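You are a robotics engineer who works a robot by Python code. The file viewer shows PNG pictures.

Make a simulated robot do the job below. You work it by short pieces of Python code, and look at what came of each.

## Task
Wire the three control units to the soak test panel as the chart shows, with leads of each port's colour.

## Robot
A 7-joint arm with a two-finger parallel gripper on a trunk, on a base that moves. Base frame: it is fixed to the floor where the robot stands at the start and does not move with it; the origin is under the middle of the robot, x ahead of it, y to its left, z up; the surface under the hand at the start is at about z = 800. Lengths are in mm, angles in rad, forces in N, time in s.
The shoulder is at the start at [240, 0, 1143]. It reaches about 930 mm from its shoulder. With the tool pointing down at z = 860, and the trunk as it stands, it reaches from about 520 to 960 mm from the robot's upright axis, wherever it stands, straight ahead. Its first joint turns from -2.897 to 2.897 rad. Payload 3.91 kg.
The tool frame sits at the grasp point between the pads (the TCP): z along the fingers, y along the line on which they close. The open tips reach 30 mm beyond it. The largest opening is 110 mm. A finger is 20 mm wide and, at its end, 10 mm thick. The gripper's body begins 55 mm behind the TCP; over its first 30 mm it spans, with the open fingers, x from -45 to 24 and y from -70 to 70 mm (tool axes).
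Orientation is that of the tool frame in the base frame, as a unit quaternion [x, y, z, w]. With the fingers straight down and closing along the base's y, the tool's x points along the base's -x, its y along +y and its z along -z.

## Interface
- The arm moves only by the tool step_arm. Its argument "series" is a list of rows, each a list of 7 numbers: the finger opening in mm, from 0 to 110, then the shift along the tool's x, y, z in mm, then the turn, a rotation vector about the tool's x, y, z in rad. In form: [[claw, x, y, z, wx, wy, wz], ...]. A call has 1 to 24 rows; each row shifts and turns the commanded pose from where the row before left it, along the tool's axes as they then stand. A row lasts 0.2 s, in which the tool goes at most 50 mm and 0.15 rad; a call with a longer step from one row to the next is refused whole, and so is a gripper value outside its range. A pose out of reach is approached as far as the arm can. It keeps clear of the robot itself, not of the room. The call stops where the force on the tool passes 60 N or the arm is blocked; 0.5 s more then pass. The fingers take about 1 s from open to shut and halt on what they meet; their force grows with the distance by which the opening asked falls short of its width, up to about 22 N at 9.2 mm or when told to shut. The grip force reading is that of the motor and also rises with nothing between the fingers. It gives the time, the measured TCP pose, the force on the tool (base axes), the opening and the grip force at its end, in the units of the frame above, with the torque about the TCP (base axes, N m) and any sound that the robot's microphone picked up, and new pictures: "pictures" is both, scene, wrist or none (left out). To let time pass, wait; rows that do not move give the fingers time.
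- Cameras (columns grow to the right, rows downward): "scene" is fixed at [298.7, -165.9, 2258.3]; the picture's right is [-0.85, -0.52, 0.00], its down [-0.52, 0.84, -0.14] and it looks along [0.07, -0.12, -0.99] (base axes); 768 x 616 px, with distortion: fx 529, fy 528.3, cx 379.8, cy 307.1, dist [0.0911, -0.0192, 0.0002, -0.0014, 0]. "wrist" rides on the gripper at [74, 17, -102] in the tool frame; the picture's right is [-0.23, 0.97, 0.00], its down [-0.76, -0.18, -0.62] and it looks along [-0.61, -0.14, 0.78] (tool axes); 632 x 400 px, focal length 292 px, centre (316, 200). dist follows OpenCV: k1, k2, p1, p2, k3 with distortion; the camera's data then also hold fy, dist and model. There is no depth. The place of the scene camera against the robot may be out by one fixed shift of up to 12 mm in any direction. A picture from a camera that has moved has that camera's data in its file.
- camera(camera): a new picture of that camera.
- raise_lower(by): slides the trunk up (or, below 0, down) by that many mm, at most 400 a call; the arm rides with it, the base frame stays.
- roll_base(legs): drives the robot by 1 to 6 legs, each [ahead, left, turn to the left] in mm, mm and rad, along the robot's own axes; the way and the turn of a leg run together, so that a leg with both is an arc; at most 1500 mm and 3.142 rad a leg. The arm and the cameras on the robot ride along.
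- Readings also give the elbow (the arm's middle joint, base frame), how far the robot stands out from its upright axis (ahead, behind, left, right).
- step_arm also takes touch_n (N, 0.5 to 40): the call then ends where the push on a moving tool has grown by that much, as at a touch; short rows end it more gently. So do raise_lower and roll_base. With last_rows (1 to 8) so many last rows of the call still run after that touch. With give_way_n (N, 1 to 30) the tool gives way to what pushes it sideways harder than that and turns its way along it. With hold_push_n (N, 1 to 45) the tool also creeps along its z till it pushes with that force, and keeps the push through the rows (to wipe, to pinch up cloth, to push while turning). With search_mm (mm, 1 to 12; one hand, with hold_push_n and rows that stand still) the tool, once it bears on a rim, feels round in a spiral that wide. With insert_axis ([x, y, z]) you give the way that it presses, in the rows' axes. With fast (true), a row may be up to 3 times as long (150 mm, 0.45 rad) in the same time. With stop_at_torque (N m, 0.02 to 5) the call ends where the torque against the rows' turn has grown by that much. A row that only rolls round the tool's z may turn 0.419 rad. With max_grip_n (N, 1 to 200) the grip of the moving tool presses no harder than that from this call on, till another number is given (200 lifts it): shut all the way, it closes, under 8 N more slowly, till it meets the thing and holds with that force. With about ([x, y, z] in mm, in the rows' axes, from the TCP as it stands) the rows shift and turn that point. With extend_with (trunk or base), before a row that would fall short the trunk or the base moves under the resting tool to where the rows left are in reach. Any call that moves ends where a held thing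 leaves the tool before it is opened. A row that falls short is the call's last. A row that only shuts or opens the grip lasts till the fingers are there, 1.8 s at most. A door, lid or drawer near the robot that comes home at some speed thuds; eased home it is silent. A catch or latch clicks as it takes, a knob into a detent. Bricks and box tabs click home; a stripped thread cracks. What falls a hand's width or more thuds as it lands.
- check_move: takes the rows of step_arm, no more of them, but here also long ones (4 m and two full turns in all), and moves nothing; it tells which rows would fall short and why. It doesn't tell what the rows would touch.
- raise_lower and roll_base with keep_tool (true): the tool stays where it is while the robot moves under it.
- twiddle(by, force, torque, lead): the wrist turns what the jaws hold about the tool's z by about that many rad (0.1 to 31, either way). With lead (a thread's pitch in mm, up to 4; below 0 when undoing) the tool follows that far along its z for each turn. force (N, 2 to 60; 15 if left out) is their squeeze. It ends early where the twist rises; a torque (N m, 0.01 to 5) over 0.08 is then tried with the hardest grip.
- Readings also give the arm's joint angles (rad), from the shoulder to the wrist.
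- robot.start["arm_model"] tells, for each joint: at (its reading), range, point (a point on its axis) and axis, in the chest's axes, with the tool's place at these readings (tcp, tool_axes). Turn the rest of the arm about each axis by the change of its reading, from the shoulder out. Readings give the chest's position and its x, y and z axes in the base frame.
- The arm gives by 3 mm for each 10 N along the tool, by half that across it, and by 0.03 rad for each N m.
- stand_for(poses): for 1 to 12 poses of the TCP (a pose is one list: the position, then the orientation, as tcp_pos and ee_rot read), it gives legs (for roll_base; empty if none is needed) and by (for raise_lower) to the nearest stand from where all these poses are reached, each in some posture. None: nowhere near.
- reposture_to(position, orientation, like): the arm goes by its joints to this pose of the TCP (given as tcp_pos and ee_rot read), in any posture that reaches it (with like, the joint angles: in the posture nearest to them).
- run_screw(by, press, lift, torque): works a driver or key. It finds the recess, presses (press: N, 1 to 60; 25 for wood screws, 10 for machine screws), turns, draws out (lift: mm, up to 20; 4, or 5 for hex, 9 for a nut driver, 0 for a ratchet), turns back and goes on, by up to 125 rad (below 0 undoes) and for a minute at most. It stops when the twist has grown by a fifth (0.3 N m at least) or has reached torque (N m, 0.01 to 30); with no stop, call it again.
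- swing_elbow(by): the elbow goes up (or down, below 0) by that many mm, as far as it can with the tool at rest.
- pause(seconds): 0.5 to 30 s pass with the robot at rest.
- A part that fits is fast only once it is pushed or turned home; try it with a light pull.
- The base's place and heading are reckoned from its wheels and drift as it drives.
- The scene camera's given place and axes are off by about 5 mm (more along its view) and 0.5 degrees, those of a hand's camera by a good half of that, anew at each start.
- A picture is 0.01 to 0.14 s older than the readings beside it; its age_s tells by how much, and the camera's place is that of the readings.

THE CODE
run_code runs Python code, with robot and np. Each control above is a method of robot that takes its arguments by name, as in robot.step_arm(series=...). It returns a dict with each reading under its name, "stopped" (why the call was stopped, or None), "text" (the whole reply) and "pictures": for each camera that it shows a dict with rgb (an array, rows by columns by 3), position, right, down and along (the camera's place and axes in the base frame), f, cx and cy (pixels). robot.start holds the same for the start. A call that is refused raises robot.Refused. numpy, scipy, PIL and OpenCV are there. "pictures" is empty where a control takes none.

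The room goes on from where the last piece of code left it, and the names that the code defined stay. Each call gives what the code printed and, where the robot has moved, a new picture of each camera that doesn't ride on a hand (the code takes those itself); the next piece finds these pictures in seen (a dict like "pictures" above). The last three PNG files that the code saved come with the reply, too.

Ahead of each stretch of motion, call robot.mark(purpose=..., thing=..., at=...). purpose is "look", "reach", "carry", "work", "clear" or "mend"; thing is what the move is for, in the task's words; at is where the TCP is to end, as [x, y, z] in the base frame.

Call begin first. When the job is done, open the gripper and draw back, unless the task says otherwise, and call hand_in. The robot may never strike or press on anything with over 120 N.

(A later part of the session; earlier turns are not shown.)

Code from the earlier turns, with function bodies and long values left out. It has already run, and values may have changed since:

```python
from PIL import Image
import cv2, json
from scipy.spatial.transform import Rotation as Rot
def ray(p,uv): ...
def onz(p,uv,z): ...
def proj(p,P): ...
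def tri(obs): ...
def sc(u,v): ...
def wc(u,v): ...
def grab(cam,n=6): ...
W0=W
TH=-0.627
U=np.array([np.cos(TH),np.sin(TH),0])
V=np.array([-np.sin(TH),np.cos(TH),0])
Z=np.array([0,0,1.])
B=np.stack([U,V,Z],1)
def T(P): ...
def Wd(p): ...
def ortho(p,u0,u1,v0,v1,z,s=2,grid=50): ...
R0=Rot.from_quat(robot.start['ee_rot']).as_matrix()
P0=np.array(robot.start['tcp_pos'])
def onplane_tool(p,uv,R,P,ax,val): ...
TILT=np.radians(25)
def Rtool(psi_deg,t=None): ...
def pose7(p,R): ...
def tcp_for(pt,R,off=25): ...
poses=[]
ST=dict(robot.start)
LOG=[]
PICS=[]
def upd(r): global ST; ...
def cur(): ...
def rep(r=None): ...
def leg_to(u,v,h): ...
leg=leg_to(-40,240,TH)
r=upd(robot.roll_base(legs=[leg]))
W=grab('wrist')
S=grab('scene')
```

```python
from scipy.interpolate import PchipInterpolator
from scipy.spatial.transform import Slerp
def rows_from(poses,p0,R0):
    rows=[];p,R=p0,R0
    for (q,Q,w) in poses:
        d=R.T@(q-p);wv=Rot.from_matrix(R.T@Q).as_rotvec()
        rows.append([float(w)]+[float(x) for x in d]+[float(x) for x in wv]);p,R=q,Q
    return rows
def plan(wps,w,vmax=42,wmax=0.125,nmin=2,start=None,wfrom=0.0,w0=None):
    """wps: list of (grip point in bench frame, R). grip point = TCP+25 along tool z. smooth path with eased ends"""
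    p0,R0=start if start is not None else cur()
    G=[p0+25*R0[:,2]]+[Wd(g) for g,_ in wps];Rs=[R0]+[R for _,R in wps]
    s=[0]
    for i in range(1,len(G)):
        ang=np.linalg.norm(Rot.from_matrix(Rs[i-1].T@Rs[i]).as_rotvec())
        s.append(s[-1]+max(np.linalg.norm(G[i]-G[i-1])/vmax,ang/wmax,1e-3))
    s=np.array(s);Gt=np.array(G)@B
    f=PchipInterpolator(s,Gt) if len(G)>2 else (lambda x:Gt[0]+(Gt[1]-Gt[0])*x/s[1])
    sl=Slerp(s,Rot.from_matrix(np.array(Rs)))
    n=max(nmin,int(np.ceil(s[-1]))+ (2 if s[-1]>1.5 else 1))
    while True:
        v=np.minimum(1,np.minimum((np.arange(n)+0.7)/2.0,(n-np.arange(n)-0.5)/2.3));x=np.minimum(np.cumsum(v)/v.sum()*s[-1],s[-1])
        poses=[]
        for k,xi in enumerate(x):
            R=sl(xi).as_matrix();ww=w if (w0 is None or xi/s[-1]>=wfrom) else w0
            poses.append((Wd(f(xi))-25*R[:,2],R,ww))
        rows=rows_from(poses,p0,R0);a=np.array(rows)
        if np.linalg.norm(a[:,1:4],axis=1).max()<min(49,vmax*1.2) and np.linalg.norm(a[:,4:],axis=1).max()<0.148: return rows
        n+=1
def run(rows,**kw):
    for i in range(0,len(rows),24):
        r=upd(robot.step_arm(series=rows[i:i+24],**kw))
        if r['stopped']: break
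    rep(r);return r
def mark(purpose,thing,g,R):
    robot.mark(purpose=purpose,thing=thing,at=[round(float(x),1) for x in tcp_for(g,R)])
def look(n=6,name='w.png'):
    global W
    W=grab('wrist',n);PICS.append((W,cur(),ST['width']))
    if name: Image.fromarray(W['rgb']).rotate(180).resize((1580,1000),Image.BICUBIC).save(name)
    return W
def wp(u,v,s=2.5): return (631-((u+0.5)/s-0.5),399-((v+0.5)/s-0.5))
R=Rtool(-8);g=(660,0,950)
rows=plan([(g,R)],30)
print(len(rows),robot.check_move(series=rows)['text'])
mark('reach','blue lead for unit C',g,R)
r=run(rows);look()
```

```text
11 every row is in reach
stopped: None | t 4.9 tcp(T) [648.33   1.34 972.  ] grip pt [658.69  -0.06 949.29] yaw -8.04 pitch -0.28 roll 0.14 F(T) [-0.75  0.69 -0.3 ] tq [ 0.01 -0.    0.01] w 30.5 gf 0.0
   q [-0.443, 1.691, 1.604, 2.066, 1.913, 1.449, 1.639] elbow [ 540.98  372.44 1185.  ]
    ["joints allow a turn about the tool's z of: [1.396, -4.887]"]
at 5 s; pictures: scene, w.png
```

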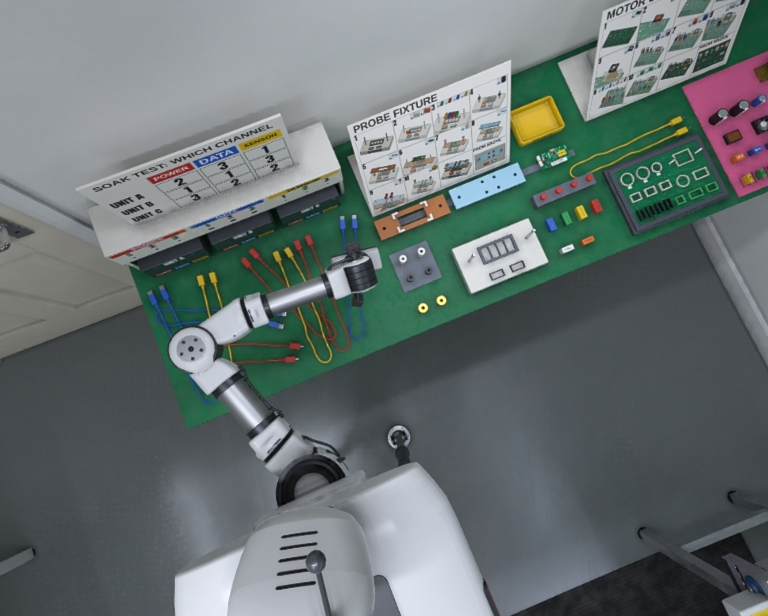

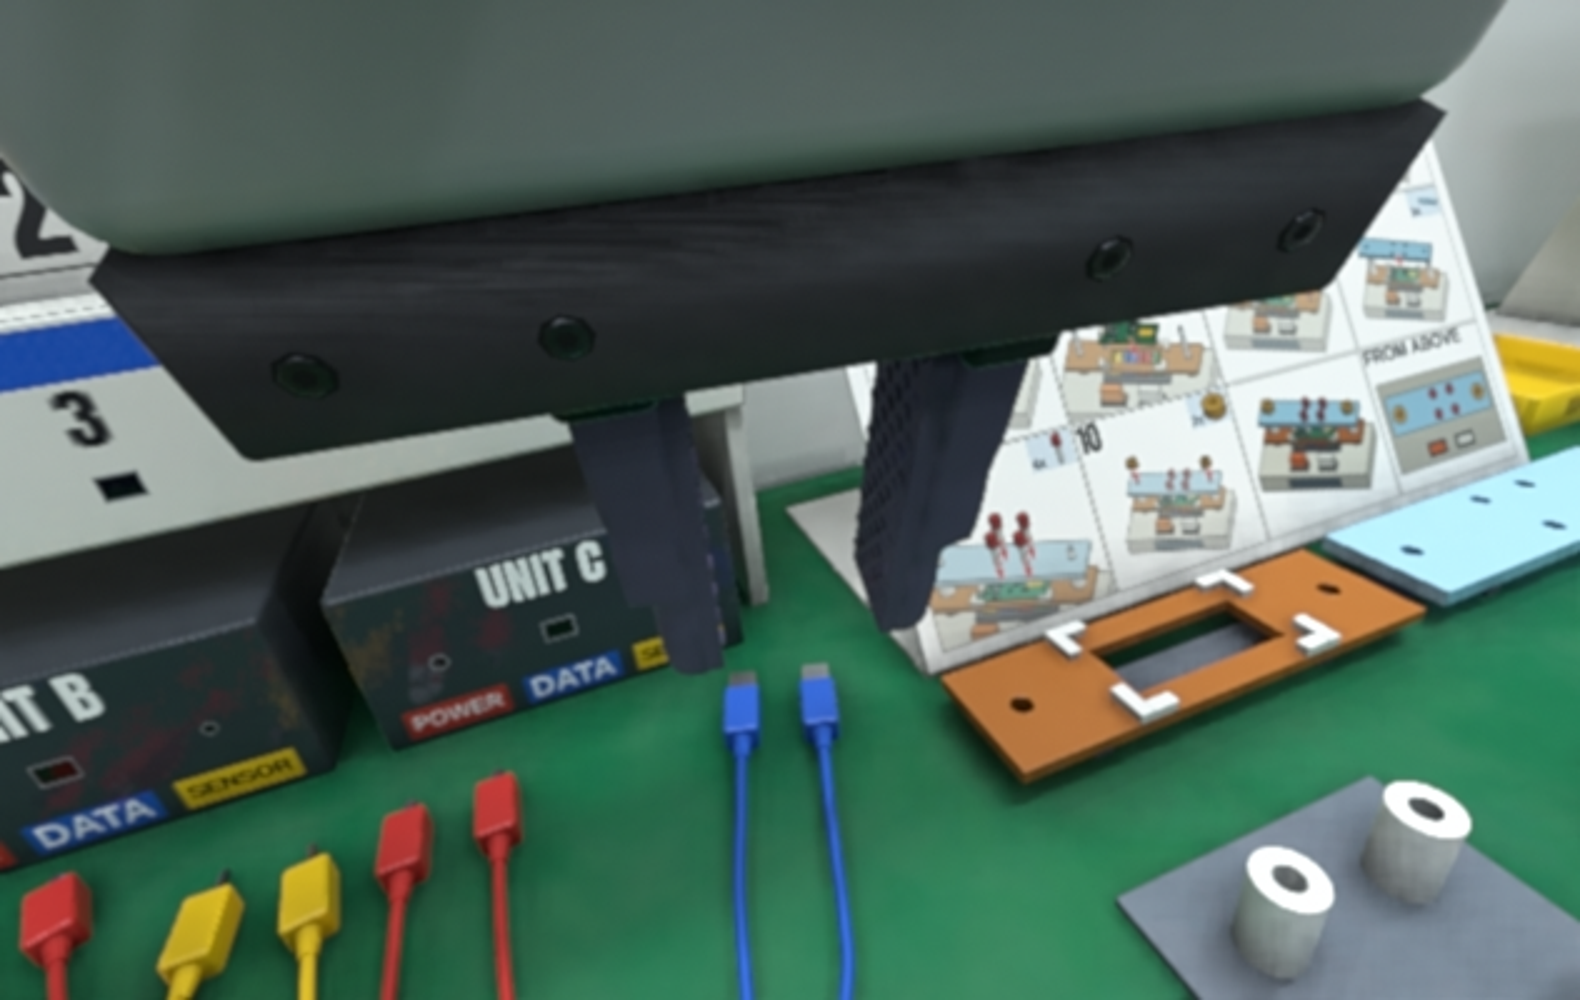

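```python
W1=PICS[0][0];W2=PICS[1][0]
def crop(p,c,h=40,s=12,hw=None,gamma=1.0,over=None):
    """upright crop about pixel c; returns image and map from crop px to picture px"""
    hw=hw or h
    xs=c[0]-(np.arange(2*hw*s)-hw*s)/s;ys=c[1]-(np.arange(2*h*s)-h*s)/s
    X,Y=np.meshgrid(xs,ys)
    im=cv2.remap(p['rgb'],X.astype(np.float32),Y.astype(np.float32),cv2.INTER_CUBIC)
    if gamma!=1: im=(255*(im/255.)**gamma).astype(np.uint8)
    im=np.ascontiguousarray(im)
    if over:
        for pts,col in over:
            q=proj(p,np.array(pts));q=np.stack([(c[0]-q[:,0])*s+hw*s,(c[1]-q[:,1])*s+h*s],1)
            if len(q)==1: cv2.drawMarker(im,tuple(int(round(x)) for x in q[0]),col,cv2.MARKER_CROSS,11,1)
            else: cv2.polylines(im,[np.round(q*16).astype(np.int32)],False,col,1,cv2.LINE_AA,4)
    return im,(lambda x,y:(c[0]-(x-hw*s)/s,c[1]-(y-h*s)/s))
for n,a,b in [('plugL',wp(557,345,2),wp(741,705)),('plugR',wp(587,347,2),wp(819,698)),('red r',wp(468,361,2),wp(497,800)),('white1',wp(694,421,2),wp(1289,878)),('white2',wp(746,411,2),wp(1426,809)),('hole',wp(655,360,2),wp(1021,705))]:
    X,e=tri([(W1,a),(W2,b)]);print(n,T(X),e)
im,m=crop(W2,wp(780,705),30,14)
im2,m2=crop(W2,wp(500,660),30,14,gamma=0.6,hw=40)
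Image.fromarray(np.hstack([im,im2])).save('a.png')
```

```text
plugL [762.54  -8.46 827.81] [1.3084621583073999, 2.8511974850294357]
plugR [768.64 -43.01 811.49] [1.3726550340202395, 2.93374973224817]
red r [755.55  87.5  829.38] [0.7608145551848859, 1.9858225716308562]
white1 [ 627.4  -131.21  827.13] [0.6851679082979888, 2.0622219128039405]
white2 [ 627.05 -185.7   828.95] [0.568661954589364, 1.6158656965771396]
hole [ 729.66 -115.54  812.31] [0.6710087008144915, 1.4660715772519173]
at 5 s; pictures: a.png
```

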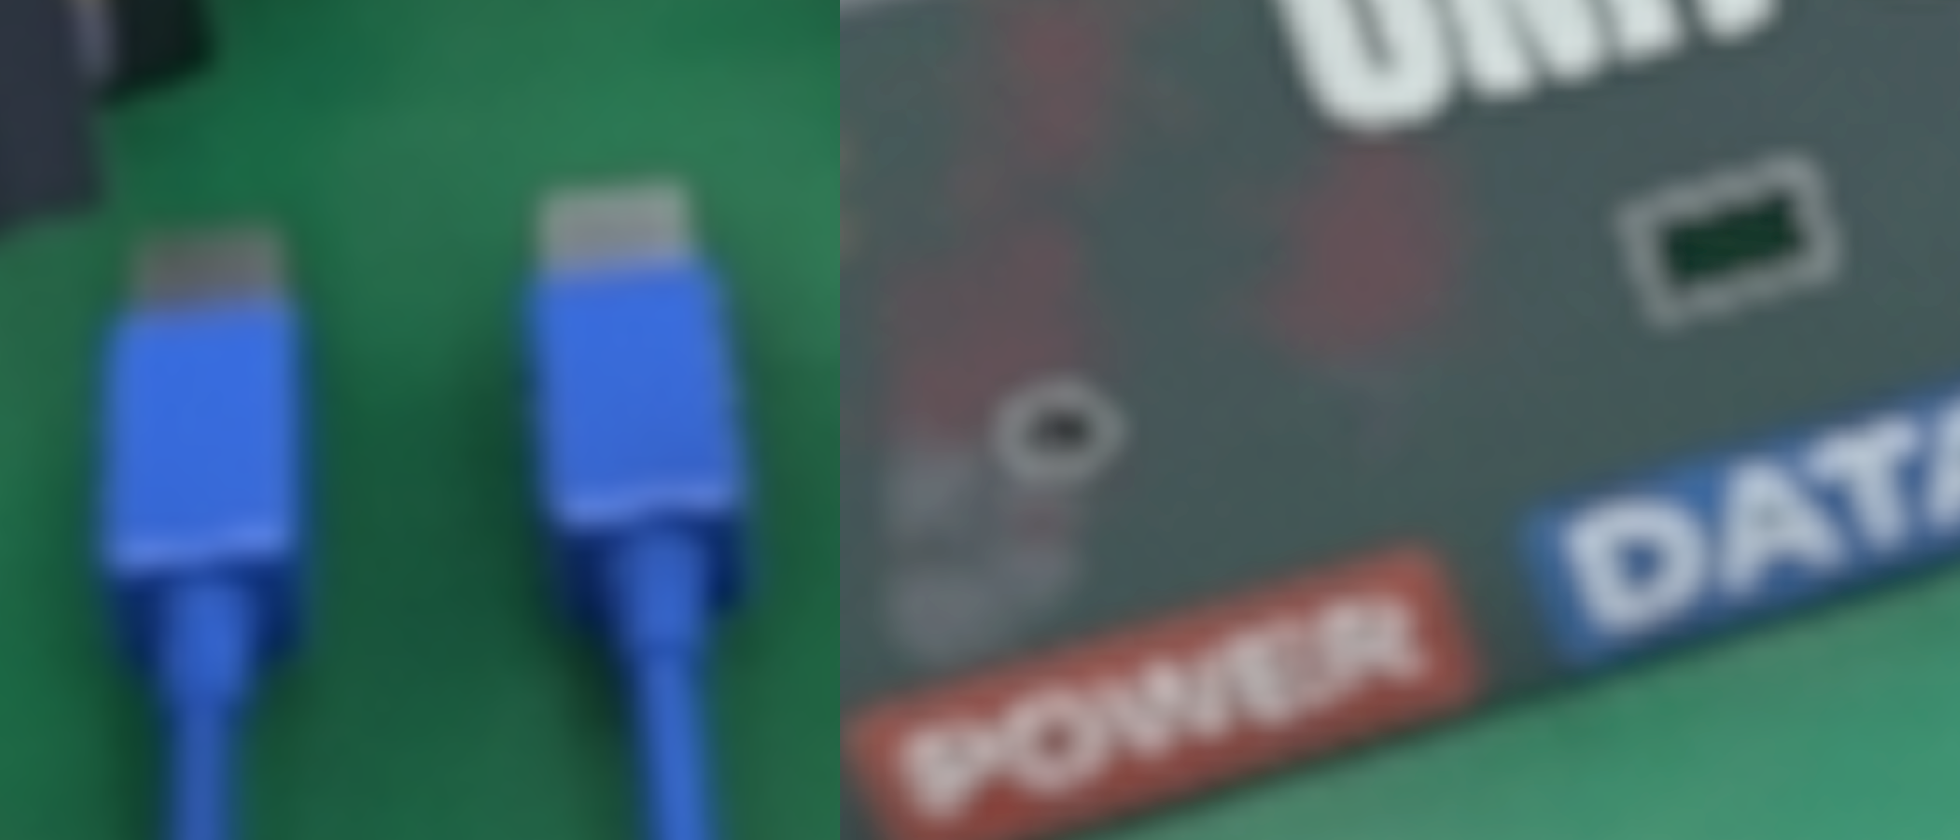

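```python
for n,uv in [('rear top L',m(112,560)),('rear top R',m(292,545)),('front top L',m(122,318)),('front top R',m(293,298)),('tip',m(207,232)),('cable',wp(741,800)),('rear bottom L',m(120,685)),('rear bottom R',m(297,660))]:
    print(n,T(onz(W2,uv,810)),T(onz(W2,uv,800)))
for uv in [(395,748),(740,642),(335,766),(10,868)]: print(T(onz(W2,wp(*uv),800)))
Image.fromarray(ortho(W2,680,860,-100,260,808,4,20)).save('a.png')
```

```text
rear top L [774.27  -0.45 810.  ] [784.58  -1.89 800.  ]
rear top R [769.78 -13.34 810.  ] [779.88 -15.34 800.  ]
front top L [799.69  -8.38 810.  ] [811.13 -10.16 800.  ]
front top R [795.7  -21.76 810.  ] [806.96 -24.14 800.  ]
tip [806.59 -17.7  810.  ] [818.34 -19.91 800.  ]
cable [736.97   3.64 810.  ] [745.62   2.39 800.  ]
rear bottom L [762.1    2.33 810.  ] [771.86   1.02 800.  ]
rear bottom R [758.78 -10.19 810.  ] [768.4  -12.05 800.  ]
[840.09 139.31 800.  ]
[840.6  -25.55 800.  ]
[840.31 164.2  800.  ]
[838.6  282.77 800.  ]
at 5 s; pictures: a.png
```

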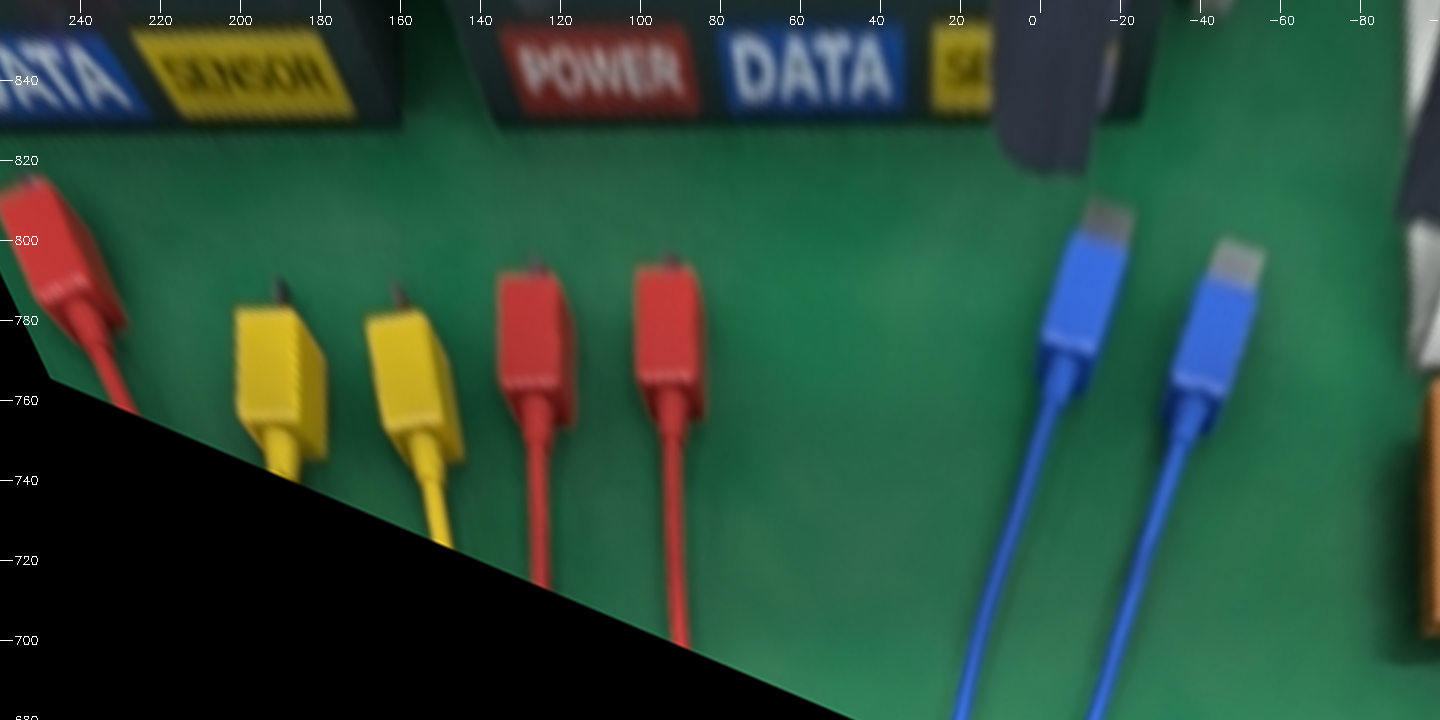

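```python
R=Rtool(-17);g=(768,-5.5,850)
mark('reach','blue lead for unit C',g,R)
r=run(plan([(g,R)],28,vmax=35));look()
```

```text
stopped: None | t 6.8 tcp(T) [757.41  -2.12 872.8 ] grip pt [767.54  -5.37 850.18] yaw -17.07 pitch 0.20 roll -0.34 F(T) [-1.06  0.1  -0.4 ] tq [0.   0.   0.01] w 28.5 gf 0.2
   q [-0.394, 1.548, 1.759, 1.707, 2.019, 1.166, 2.019] elbow [ 548.35  357.16 1125.3 ]
    ["joints allow a turn about the tool's z of: [1.047, -5.585]"]
at 7 s; pictures: scene, w.png
```

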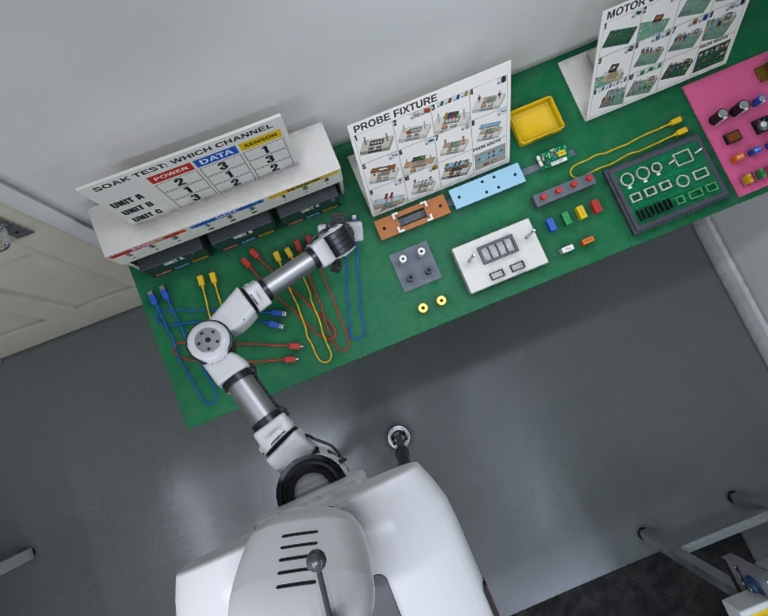

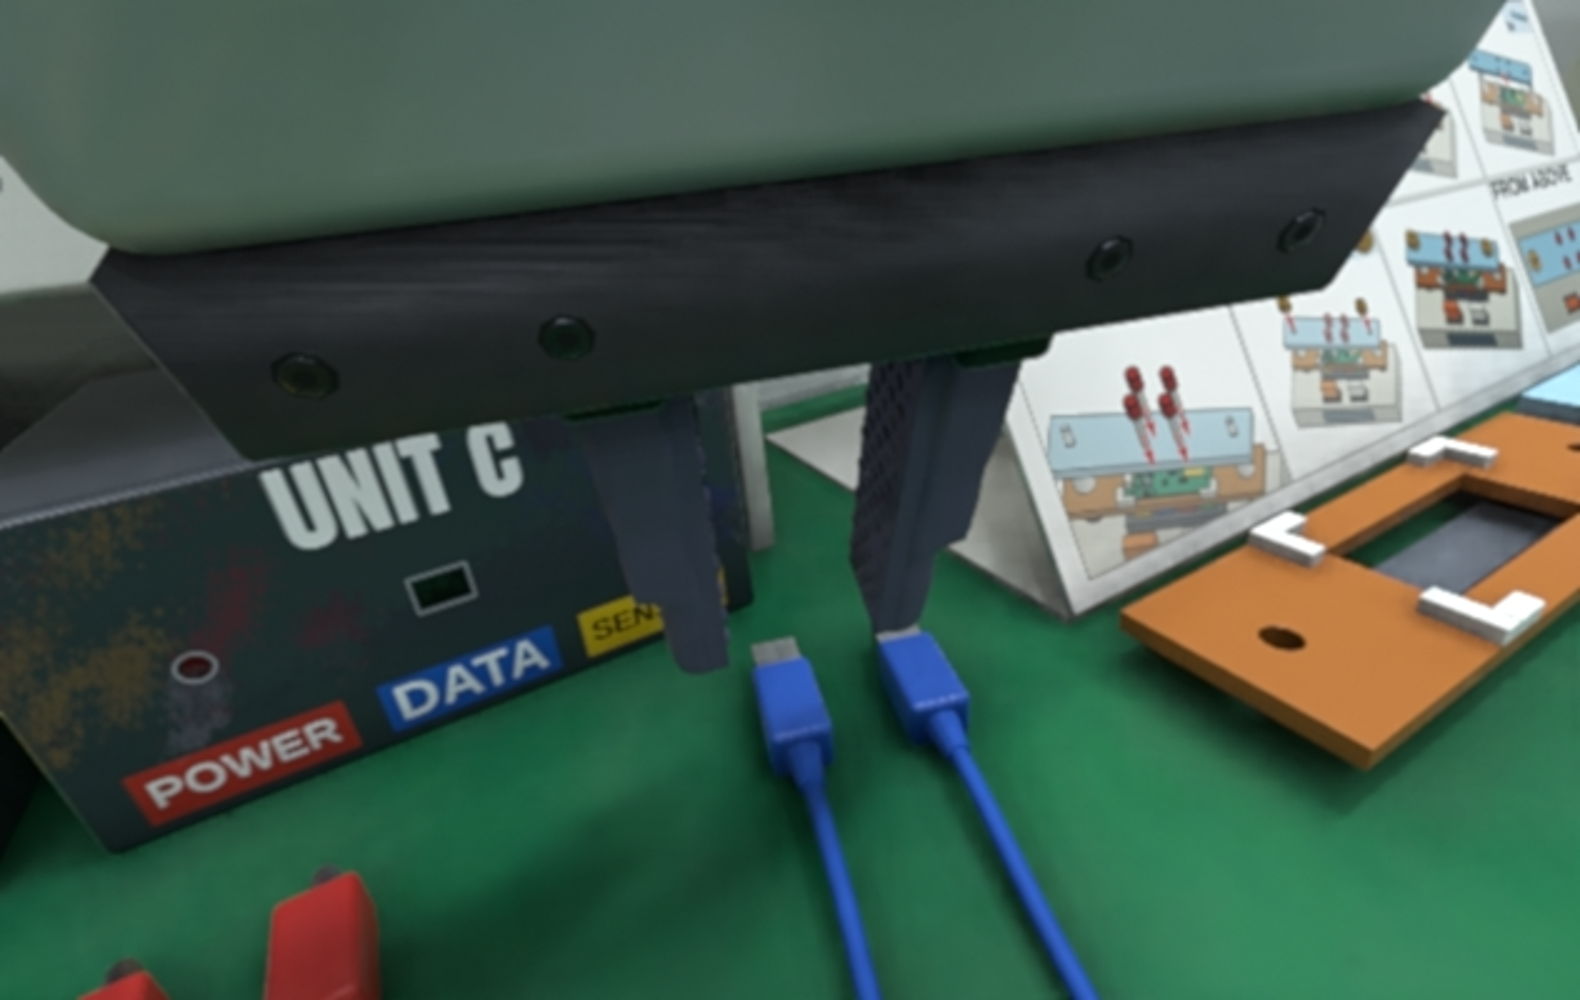

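```python
from scipy.optimize import least_squares
W3=PICS[2][0]
def camR(p): 
    M=np.stack([p['right'],p['down'],p['along']],1);u,_,vt=np.linalg.svd(M);return u@vt
for p,(P,R),w in PICS: print(R.T@(p['position']-P),Rot.from_matrix(R.T@camR(p)).as_rotvec()*100,p['f'])
CAL=np.zeros(7)
def cal(p,c=None):
    c=CAL if c is None else c
    M=camR(p);q=dict(p);q['position']=np.array(p['position'])+M@c[:3];M2=M@Rot.from_rotvec(c[3:6]).as_matrix()
    q['right'],q['down'],q['along']=M2.T;q['f']=p['f']*(1+c[6]);return q
def patch(p,X,e1,e2,h,s):
    a=(np.arange(int(2*h*s)+1)/s-h);A,Bq=np.meshgrid(a,a)
    P=X+A[...,None]*e1+Bq[...,None]*e2
    q=proj(p,P.reshape(-1,3)).reshape(len(a),len(a),2).astype(np.float32)
    return cv2.remap(p['rgb'],q[...,0],q[...,1],cv2.INTER_CUBIC)
def face(p,u,v0,v1,z0,z1,s=6,gamma=1,grid=10):
    vs=np.arange(v1,v0,-1/s);zs=np.arange(z1,z0,-1/s);vv,zz=np.meshgrid(vs,zs)
    P=np.stack([np.full_like(vv,u),vv,zz],-1).reshape(-1,3)@B.T
    q=proj(p,P).reshape(len(zs),len(vs),2).astype(np.float32)
    im=cv2.remap(p['rgb'],q[...,0],q[...,1],cv2.INTER_CUBIC)
    im=np.ascontiguousarray((255*(im/255.)**gamma).astype(np.uint8))
    if grid:
        for z in range(int(np.ceil(z0/grid)*grid),int(z1),grid):
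            y=int(round((z1-z)*s));cv2.line(im,(0,y),(10,y),(255,255,0),1);cv2.putText(im,str(z),(12,y+4),0,0.4,(255,255,0),1)
        for v in range(int(np.ceil(v0/grid)*grid),int(v1),grid):
            x=int(round((v1-v)*s));cv2.line(im,(x,0),(x,10),(255,255,0),1);cv2.putText(im,str(v),(x-12,22),0,0.4,(255,255,0),1)
    return im
for n,a,b in [('hole',wp(1021,705),wp(1281,637)),('CP',wp(439,662),wp(195,667)),('CD',wp(559,628),wp(441,588)),('cornerL',wp(395,748),wp(112,853)),('cornerR',wp(740,642),wp(751,602)),('chart',wp(927,672),wp(1070,617)),('chart back',wp(786,510),wp(768,438))]:
    X,e=tri([(W2,a),(W3,b)]);print(n,T(X),e)
Image.fromarray(np.vstack([face(W2,838,-40,150,790,890,7,.7),face(W3,838,-40,150,790,890,7,.7)])).save('a.png')
im,m=crop(W3,wp(795,715),40,12)
Image.fromarray(im).save('b.png')
```

```text
[  74.23   17.26 -104.43] [-47.58 -60.31 172.43] 291.7
[  72.54   15.49 -102.04] [-47.85 -60.23 172.4 ] 291.7
[  73.19   16.8  -102.86] [-48.19 -60.3  172.12] 291.7
hole [ 727.53 -112.93  817.93] [0.6537736851916793, 1.0763553579323268]
CP [833.44 107.1  842.96] [0.15331787768365346, 0.31082408729220895]
CD [831.8   56.28 844.12] [0.1742355606973213, 0.2770347420063228]
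cornerL [833.41 137.02 804.94] [0.23103810907969713, 0.5041588756532223]
cornerR [835.64 -24.54 804.09] [0.15802989257026348, 0.19877891662772507]
chart [774.54 -96.82 803.7 ] [0.0987717006880812, 0.21084799187862224]
chart back [956.68 -93.15 803.65] [0.012528454057540703, 0.02356651756141443]
at 7 s; pictures: a.png, b.png
```

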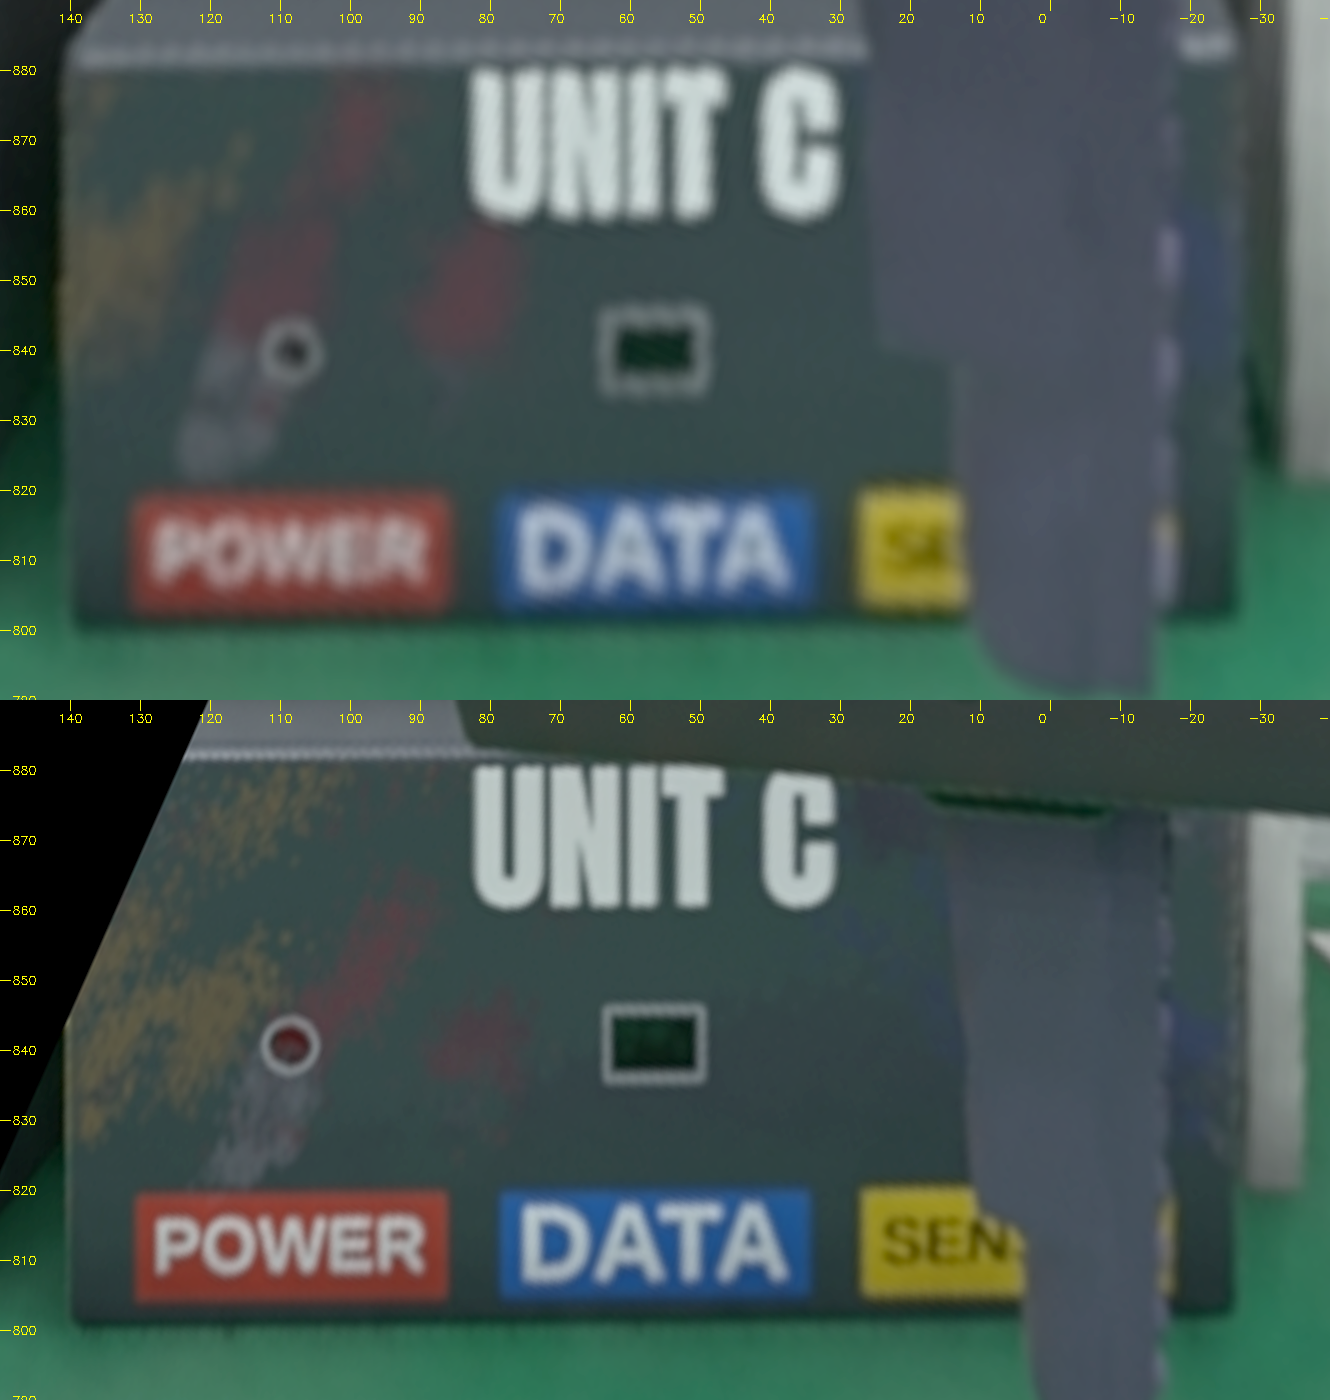

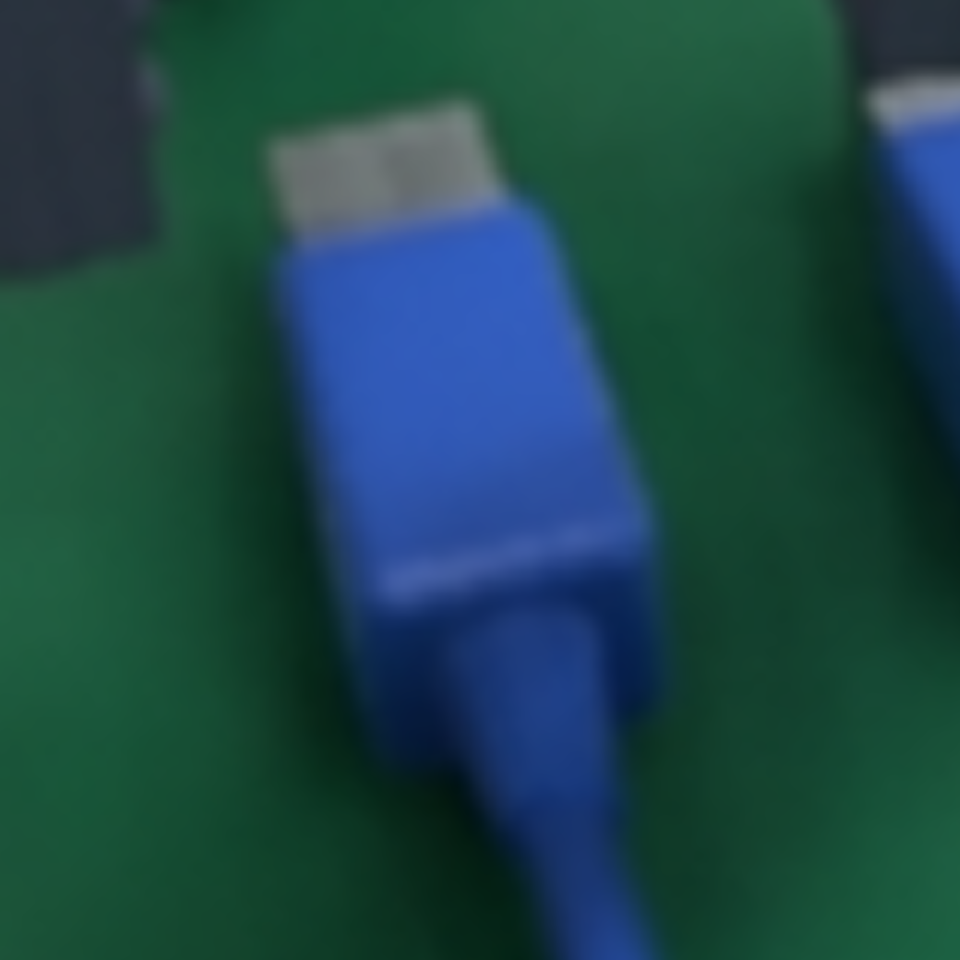

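```python
ims=[];MS=[]
for p,c in [(W1,wp(395,555,2)),(W2,wp(700,650)),(W3,wp(700,650)),(W3,wp(885,605)),(W2,wp(890,605)),(W1,wp(850,450,2))]:
    im,m=crop(p,c,22,12,gamma=0.6);ims.append(im);MS.append(m)
Image.fromarray(np.vstack([np.hstack(ims[:3]),np.hstack(ims[3:])])).save('a.png')
print(robot.camera(camera='wrist')['text'])
AM=robot.start['arm_model']
def fk(q,st=None):
    st=st or ST
    R=np.eye(3);t=np.zeros(3)
    for i in range(7):
        a=np.array(AM['axis'][i]);a=a/np.linalg.norm(a);p=np.array(AM['point'][i]);Ri=Rot.from_rotvec(a*(q[i]-AM['at'][i])).as_matrix()
        t=t+R@(p-Ri@p);R=R@Ri
    C=np.array(st['chest axes']).T
    return np.array(st['chest position'])+C@(R@np.array(AM['tcp'])+t),C@R@np.array(AM['tool_axes']).T
for l,(p,_,_) in zip(LOG,PICS):
    P,R=fk(l['joint angles'],l);print(T(P),T(l['tcp_pos']),T(p['position']-R@np.array([74,17,-102.])),l['chest position'],l['robot x, y, heading'])
```

```text
taken
[ 372.6   -10.6  1196.26] [ 373.46  -10.6  1195.7 ] [ 373.05  -10.71 1198.06] [224.3, 135.4, 1142.2] [111.4, 216.8, -0.609]
[649.84   0.01 972.35] [648.33   1.34 972.  ] [649.46  -0.14 972.63] [225.1, 134.3, 1144.4] [111.0, 216.5, -0.609]
[757.48  -1.89 872.51] [757.41  -2.12 872.8 ] [757.86  -2.17 873.99] [224.0, 135.1, 1140.1] [111.0, 216.5, -0.609]
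at 7 s; pictures: a.png
```

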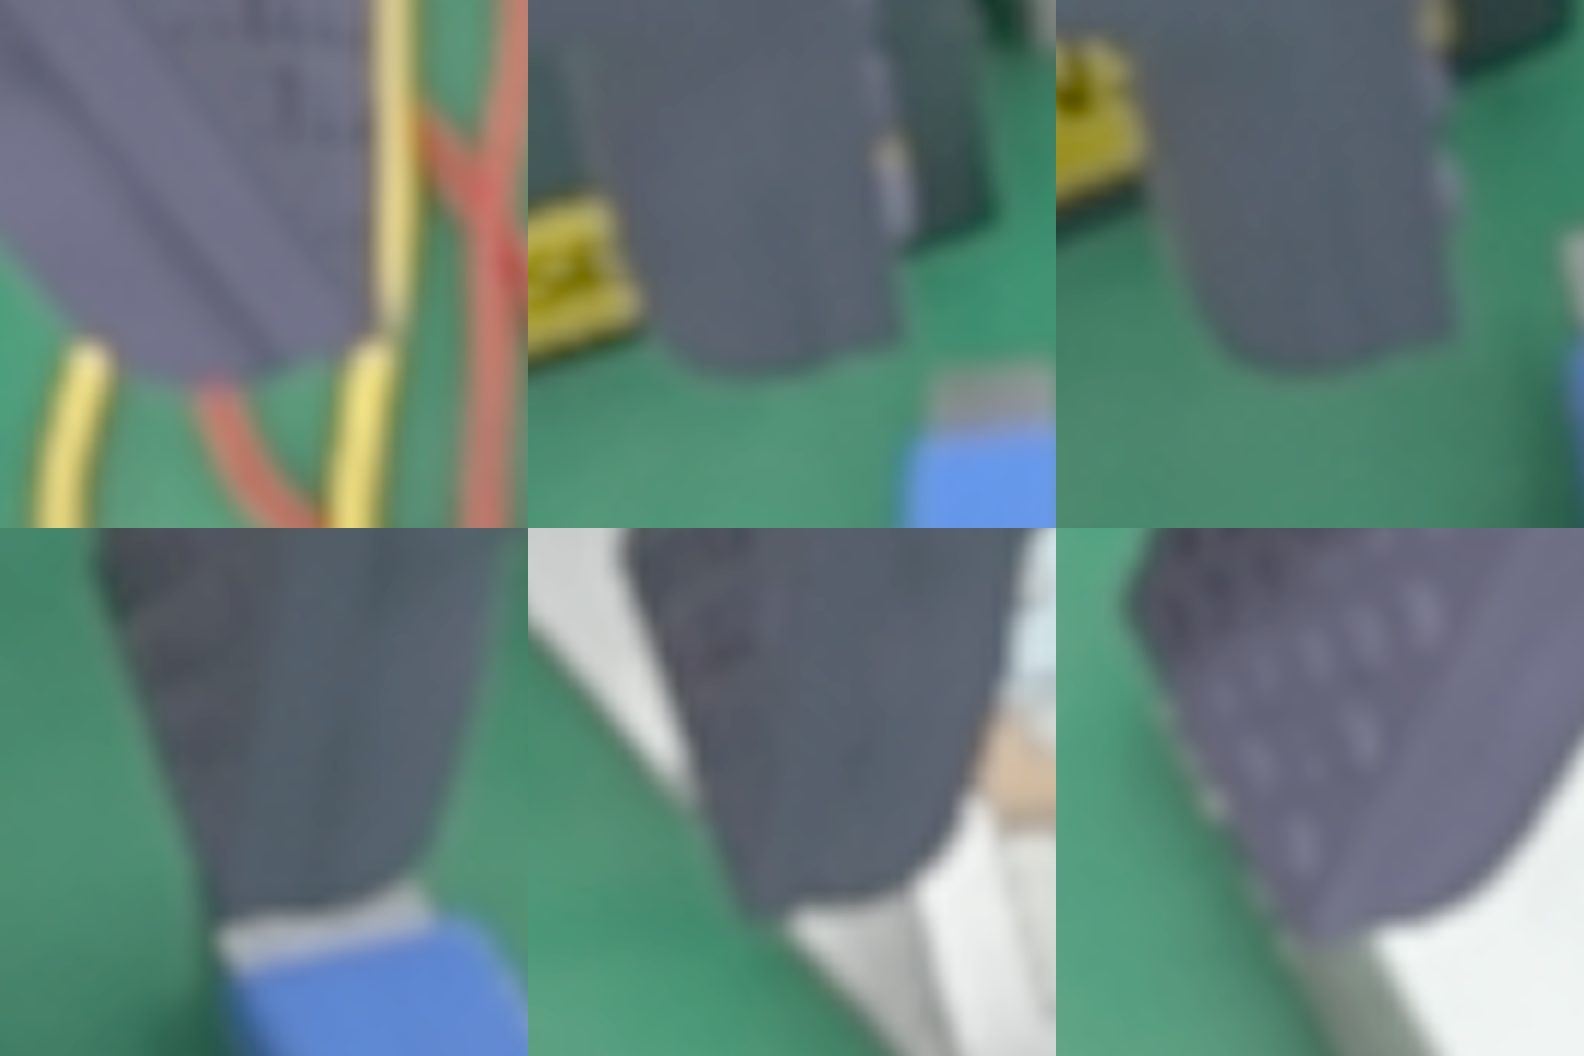

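```python
rels=[fk(l['joint angles'],l)[1].T@camR(p) for l,(p,_,_) in zip(LOG,PICS)]+[R0.T@camR(W0)]
for x in rels: print(Rot.from_matrix(x).as_rotvec()*100)
RC=Rot.from_matrix(np.array(rels)).mean().as_matrix();PC=np.array([74,17,-102.5])
print(RC.T)
def toolpose(p):
    R=camR(p)@RC.T;return np.array(p['position'])-R@PC,R
TC=dict(position=PC,right=RC[:,0],down=RC[:,1],along=RC[:,2],f=291.7,cx=316.,cy=200.)
obs=[(MS[0](378,335),55),(MS[1](908-528,345),15.25),(MS[2](1463-1056,338),14.25),(MS[3](222,930-528),-14.25),(MS[4](750-528,925-528),-15.25),(MS[5](1305-1056,950-528),-55)]
for uv,y in obs:
    o,d=ray(TC,uv);print(y,o+d*(30-o[2])/d[2])
for uv in [MS[3](92,560-528),MS[4](620-528,552-528),MS[5](1122-1056,605-528)]:
    o,d=ray(TC,uv);print('far',o+d*(30-o[2])/d[2])
im,m3=crop(W3,wp(795,715),40,12)
im2,m2=crop(W2,wp(780,705),30,14)
for n,a,b in [('tipL',m2(133,238),m3(266,142)),('tipR',m2(280,224),m3(474,98)),('rearTop',m2(203,553),m3(510,555)),('frontTop',m2(207,306),m3(408,222)),('relief end',m2(203,700),m3(560,805))]:
    X,e=tri([(W2,a),(W3,b)]);print(n,T(X),e)
```

```text
[-47.93 -60.16 172.4 ]
[-47.71 -60.38 172.36]
[-47.96 -60.44 172.18]
[-48.09 -60.19 172.51]
[[-0.23  0.97 -0.  ]
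 [-0.76 -0.18 -0.62]
 [-0.61 -0.14  0.78]]
55 [ 8.93 54.41 30.  ]
15.25 [ 9.39 14.92 30.  ]
14.25 [ 9.34 13.79 30.  ]
-14.25 [  9.26 -16.32  30.  ]
-15.25 [  9.26 -17.38  30.  ]
-55 [  9.46 -56.48  30.  ]
far [-10.04 -16.2   30.  ]
far [-10.21 -17.38  30.  ]
far [ -9.81 -56.6   30.  ]
tipL [808.17 -11.73 810.74] [0.2499944487367794, 0.3652209199407611]
tipR [804.59 -23.42 810.67] [0.3780355116186894, 0.5775426945418585]
rearTop [771.62  -6.96 811.13] [0.634322009811047, 1.1041166162666005]
frontTop [796.87 -14.88 811.17] [0.19054921923884569, 0.27000946296931194]
relief end [761.84  -3.44 806.3 ] [0.1772733509342375, 0.2805185572341351]
at 7 s; pictures: none, as the robot has not moved
```

```python
PC=np.array([74.9,18.3,-103.7]);TC['position']=PC
def cur():
    p=robot.camera(camera='wrist')['pictures']['wrist'];return toolpose(p)
def plugR(R): 
    a=-np.cos(TILT)*R[:,0]+np.sin(TILT)*R[:,2];return a
R=Rtool(-17.4);g=np.array([782.8,-10.45,818])
mark('reach','blue lead for unit C',(782.8,-10.45,810),R)
rep()
rows=plan([((779,-9.3,832),R),(g,R)],24,vmax=18)
r=run(rows)
P,Rr=cur()
rows=rows_from([(tcp_for((782.8,-10.45,z),R),R,24) for z in (815,813,811.5,810,808.5,807,805.5)],P,Rr)
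r=run(rows,touch_n=2.5);look()
print(r['text'])
```

```text
stopped: None | t 6.8 tcp(T) [759.02  -3.93 873.  ] grip pt [769.2   -7.18 850.4 ] yaw -16.93 pitch 0.31 roll -0.38 F(T) [-1.06  0.1  -0.4 ] tq [0.   0.   0.01] w 28.5 gf 0.2
   q [-0.394, 1.548, 1.759, 1.707, 2.019, 1.166, 2.019] elbow [ 548.35  357.16 1125.3 ]
stopped: None | t 7.9 tcp(T) [772.13  -6.22 841.31] grip pt [782.15  -9.31 818.62] yaw -17.54 pitch -0.21 roll 0.17 F(T) [ 0.79 -0.41  1.2 ] tq [ 0.01 -0.   -0.02] w 23.3 gf 0.0
   q [-0.356, 1.508, 1.798, 1.618, 2.039, 1.119, 2.058] elbow [ 550.51  345.14 1110.1 ]
    ["joints allow a turn about the tool's z of: [1.047, -5.76]"]
stopped: stopped in row 7: the force on the tool changed by as much as was asked; the commanded pose now lies on the row's line, as far along as the tool got | t 9.8 tcp(T) [774.45  -8.75 831.79] grip pt [784.5  -11.83 809.11] yaw -17.33 pitch -0.12 roll 0.14 F(T) [-1.    0.02 -0.4 ] tq [0.01 0.01 0.01] w 23.6 gf 0.0
   q [-0.347, 1.494, 1.81, 1.604, 2.053, 1.107, 2.053] elbow [ 550.11  336.83 1106.2 ]
    ["joints allow a turn about the tool's z of: [1.047, -5.585]", "stopped in row 7: the force on the tool changed by as much as was asked; the commanded pose now lies on the row's line, as far along as the tool got"]
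time_s: 9.8
tcp_pos: [620.6, -461.5, 830.8]
ee_rot: [0.439, 0.872, -0.095, 0.194]
ft_force: [-0.8, 0.6, -0.4]
torque: [0.01, 0.0, 0.01]
width: 23.6
gripper_force: 0.0
joint angles: [-0.347, 1.494, 1.81, 1.604, 2.053, 1.107, 2.053]
elbow: [643.1, -50.0, 1106.2]
joints allow a turn about the tool's z of: [1.047, -5.585]
trunk travel left (down, up): [-655.0, 27.0]
robot x, y, heading: [111.0, 216.5, -0.609]
stands out: [832.0, 340.0, 340.0, 340.0]
chest position: [224.0, 135.0, 1140.1]
chest axes: [[0.8213, -0.5705, 0.0], [0.5705, 0.8213, 0.0], [0.0, 0.0, 1.0]]
stopped in row 7: the force on the tool changed by as much as was asked; the commanded pose now lies on the row's line, as far along as the tool got
at 10 s; pictures: scene, w.png
```

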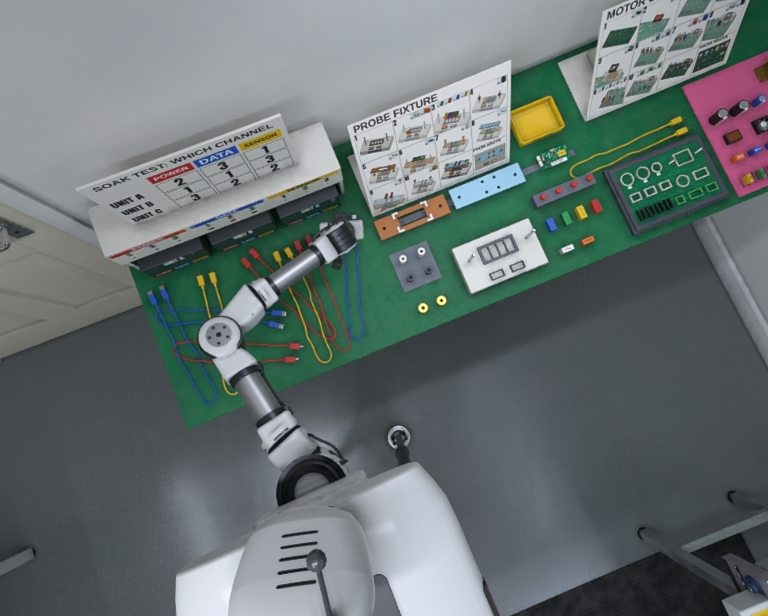

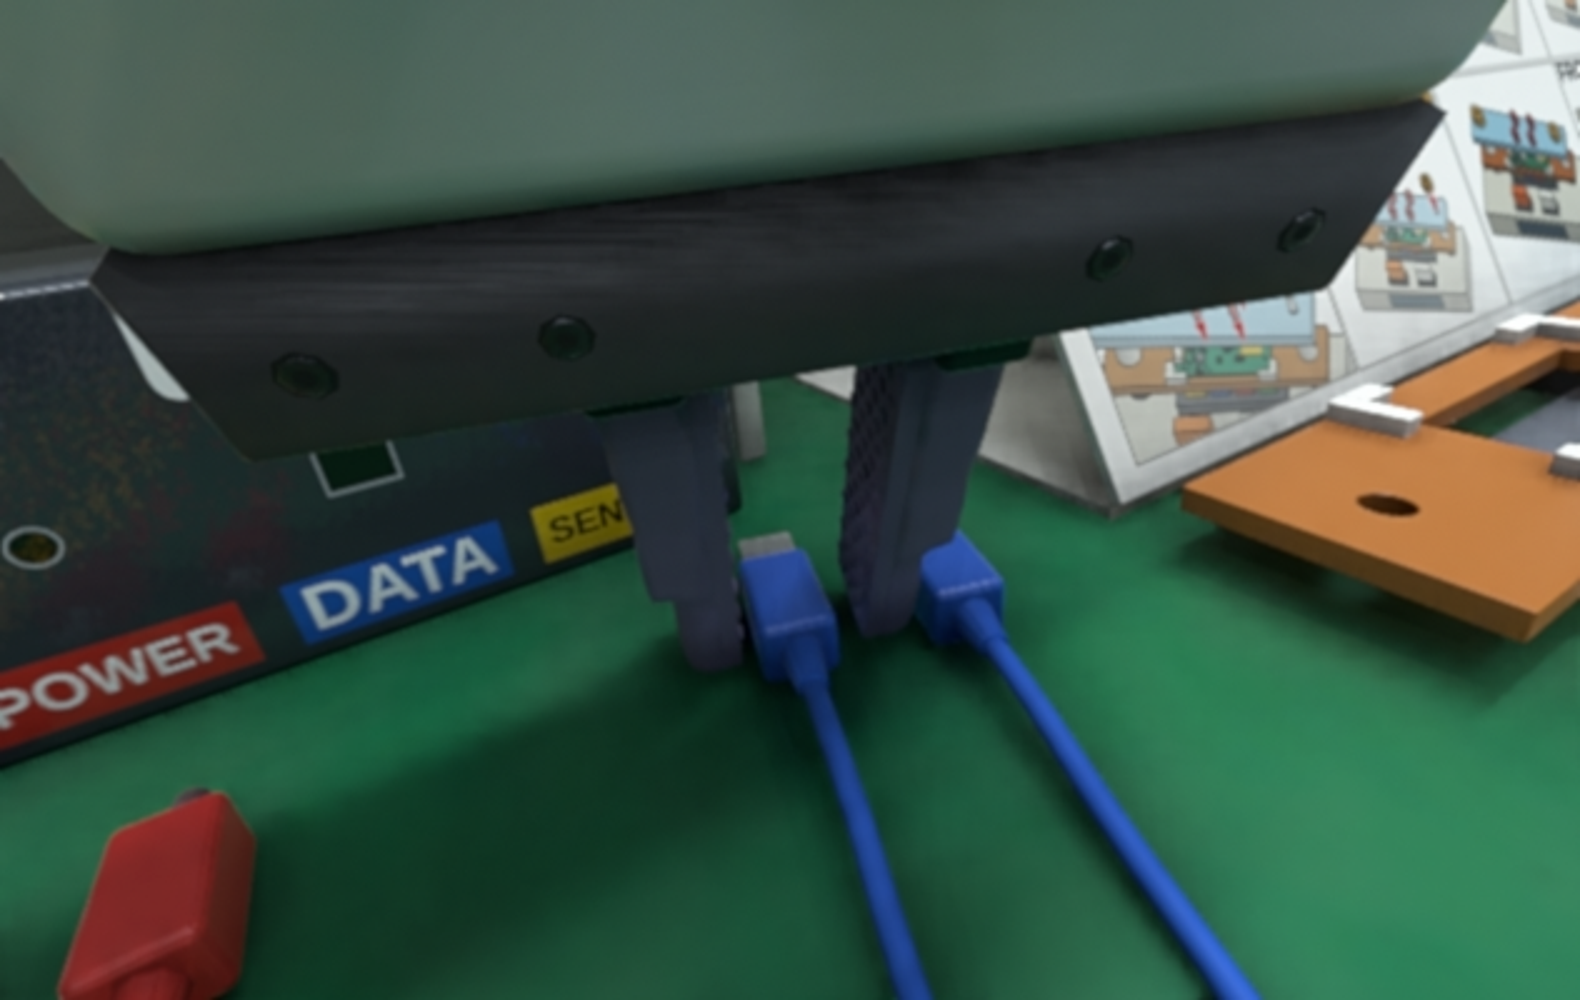

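```python
W4=W
for l in LOG: print(T(l['tcp_pos']),T(fk(l['joint angles'],l)[0]),l['chest position'],l['trunk travel left (down, up)'])
def rel(d,w,n=1,rot=None):
    """rows for a shift d (bench axes) split in n rows, from the present pose"""
    P,R=cur();dd=R.T@Wd(d)/n
    return [[float(w)]+[float(x) for x in dd]+[0.,0.,0.] for _ in range(n)]
rows=rel((0,0,0.6),23.6)+[[0,0,0,0,0,0,0]]
r=run(rows);look()
im,m=crop(W,wp(790,610),40,12,gamma=0.7);im0,_=crop(W4,wp(790,610),40,12,gamma=0.7)
Image.fromarray(np.hstack([im0,im])).save('b.png')
```

```text
[ 373.46  -10.6  1195.7 ] [ 372.6   -10.6  1196.26] [224.3, 135.4, 1142.2] [-658.0, 25.0]
[648.33   1.34 972.  ] [649.84   0.01 972.35] [225.1, 134.3, 1144.4] [-658.0, 25.0]
[757.41  -2.12 872.8 ] [757.48  -1.89 872.51] [224.0, 135.1, 1140.1] [-658.0, 25.0]
[771.81  -4.78 841.4 ] [772.39  -5.4  841.16] [224.0, 135.0, 1140.1] [-658.0, 25.0]
[773.33  -9.6  830.8 ] [772.78  -7.46 831.05] [224.0, 135.0, 1140.1] [-655.0, 27.0]
stopped: None | t 10.5 tcp(T) [773.63  -9.18 831.6 ] grip pt [783.88 -12.34 809.01] yaw -17.50 pitch 0.40 roll 0.18 F(T) [0.13 0.34 1.5 ] tq [ 0.03 -0.03  0.02] w 14.2 gf 21.6
   q [-0.351, 1.496, 1.812, 1.611, 2.063, 1.103, 2.044] elbow [ 545.97  340.5  1102.1 ]
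    ["joints allow a turn about the tool's z of: [1.047, -5.585]"]
at 11 s; pictures: scene, w.png, b.png
```

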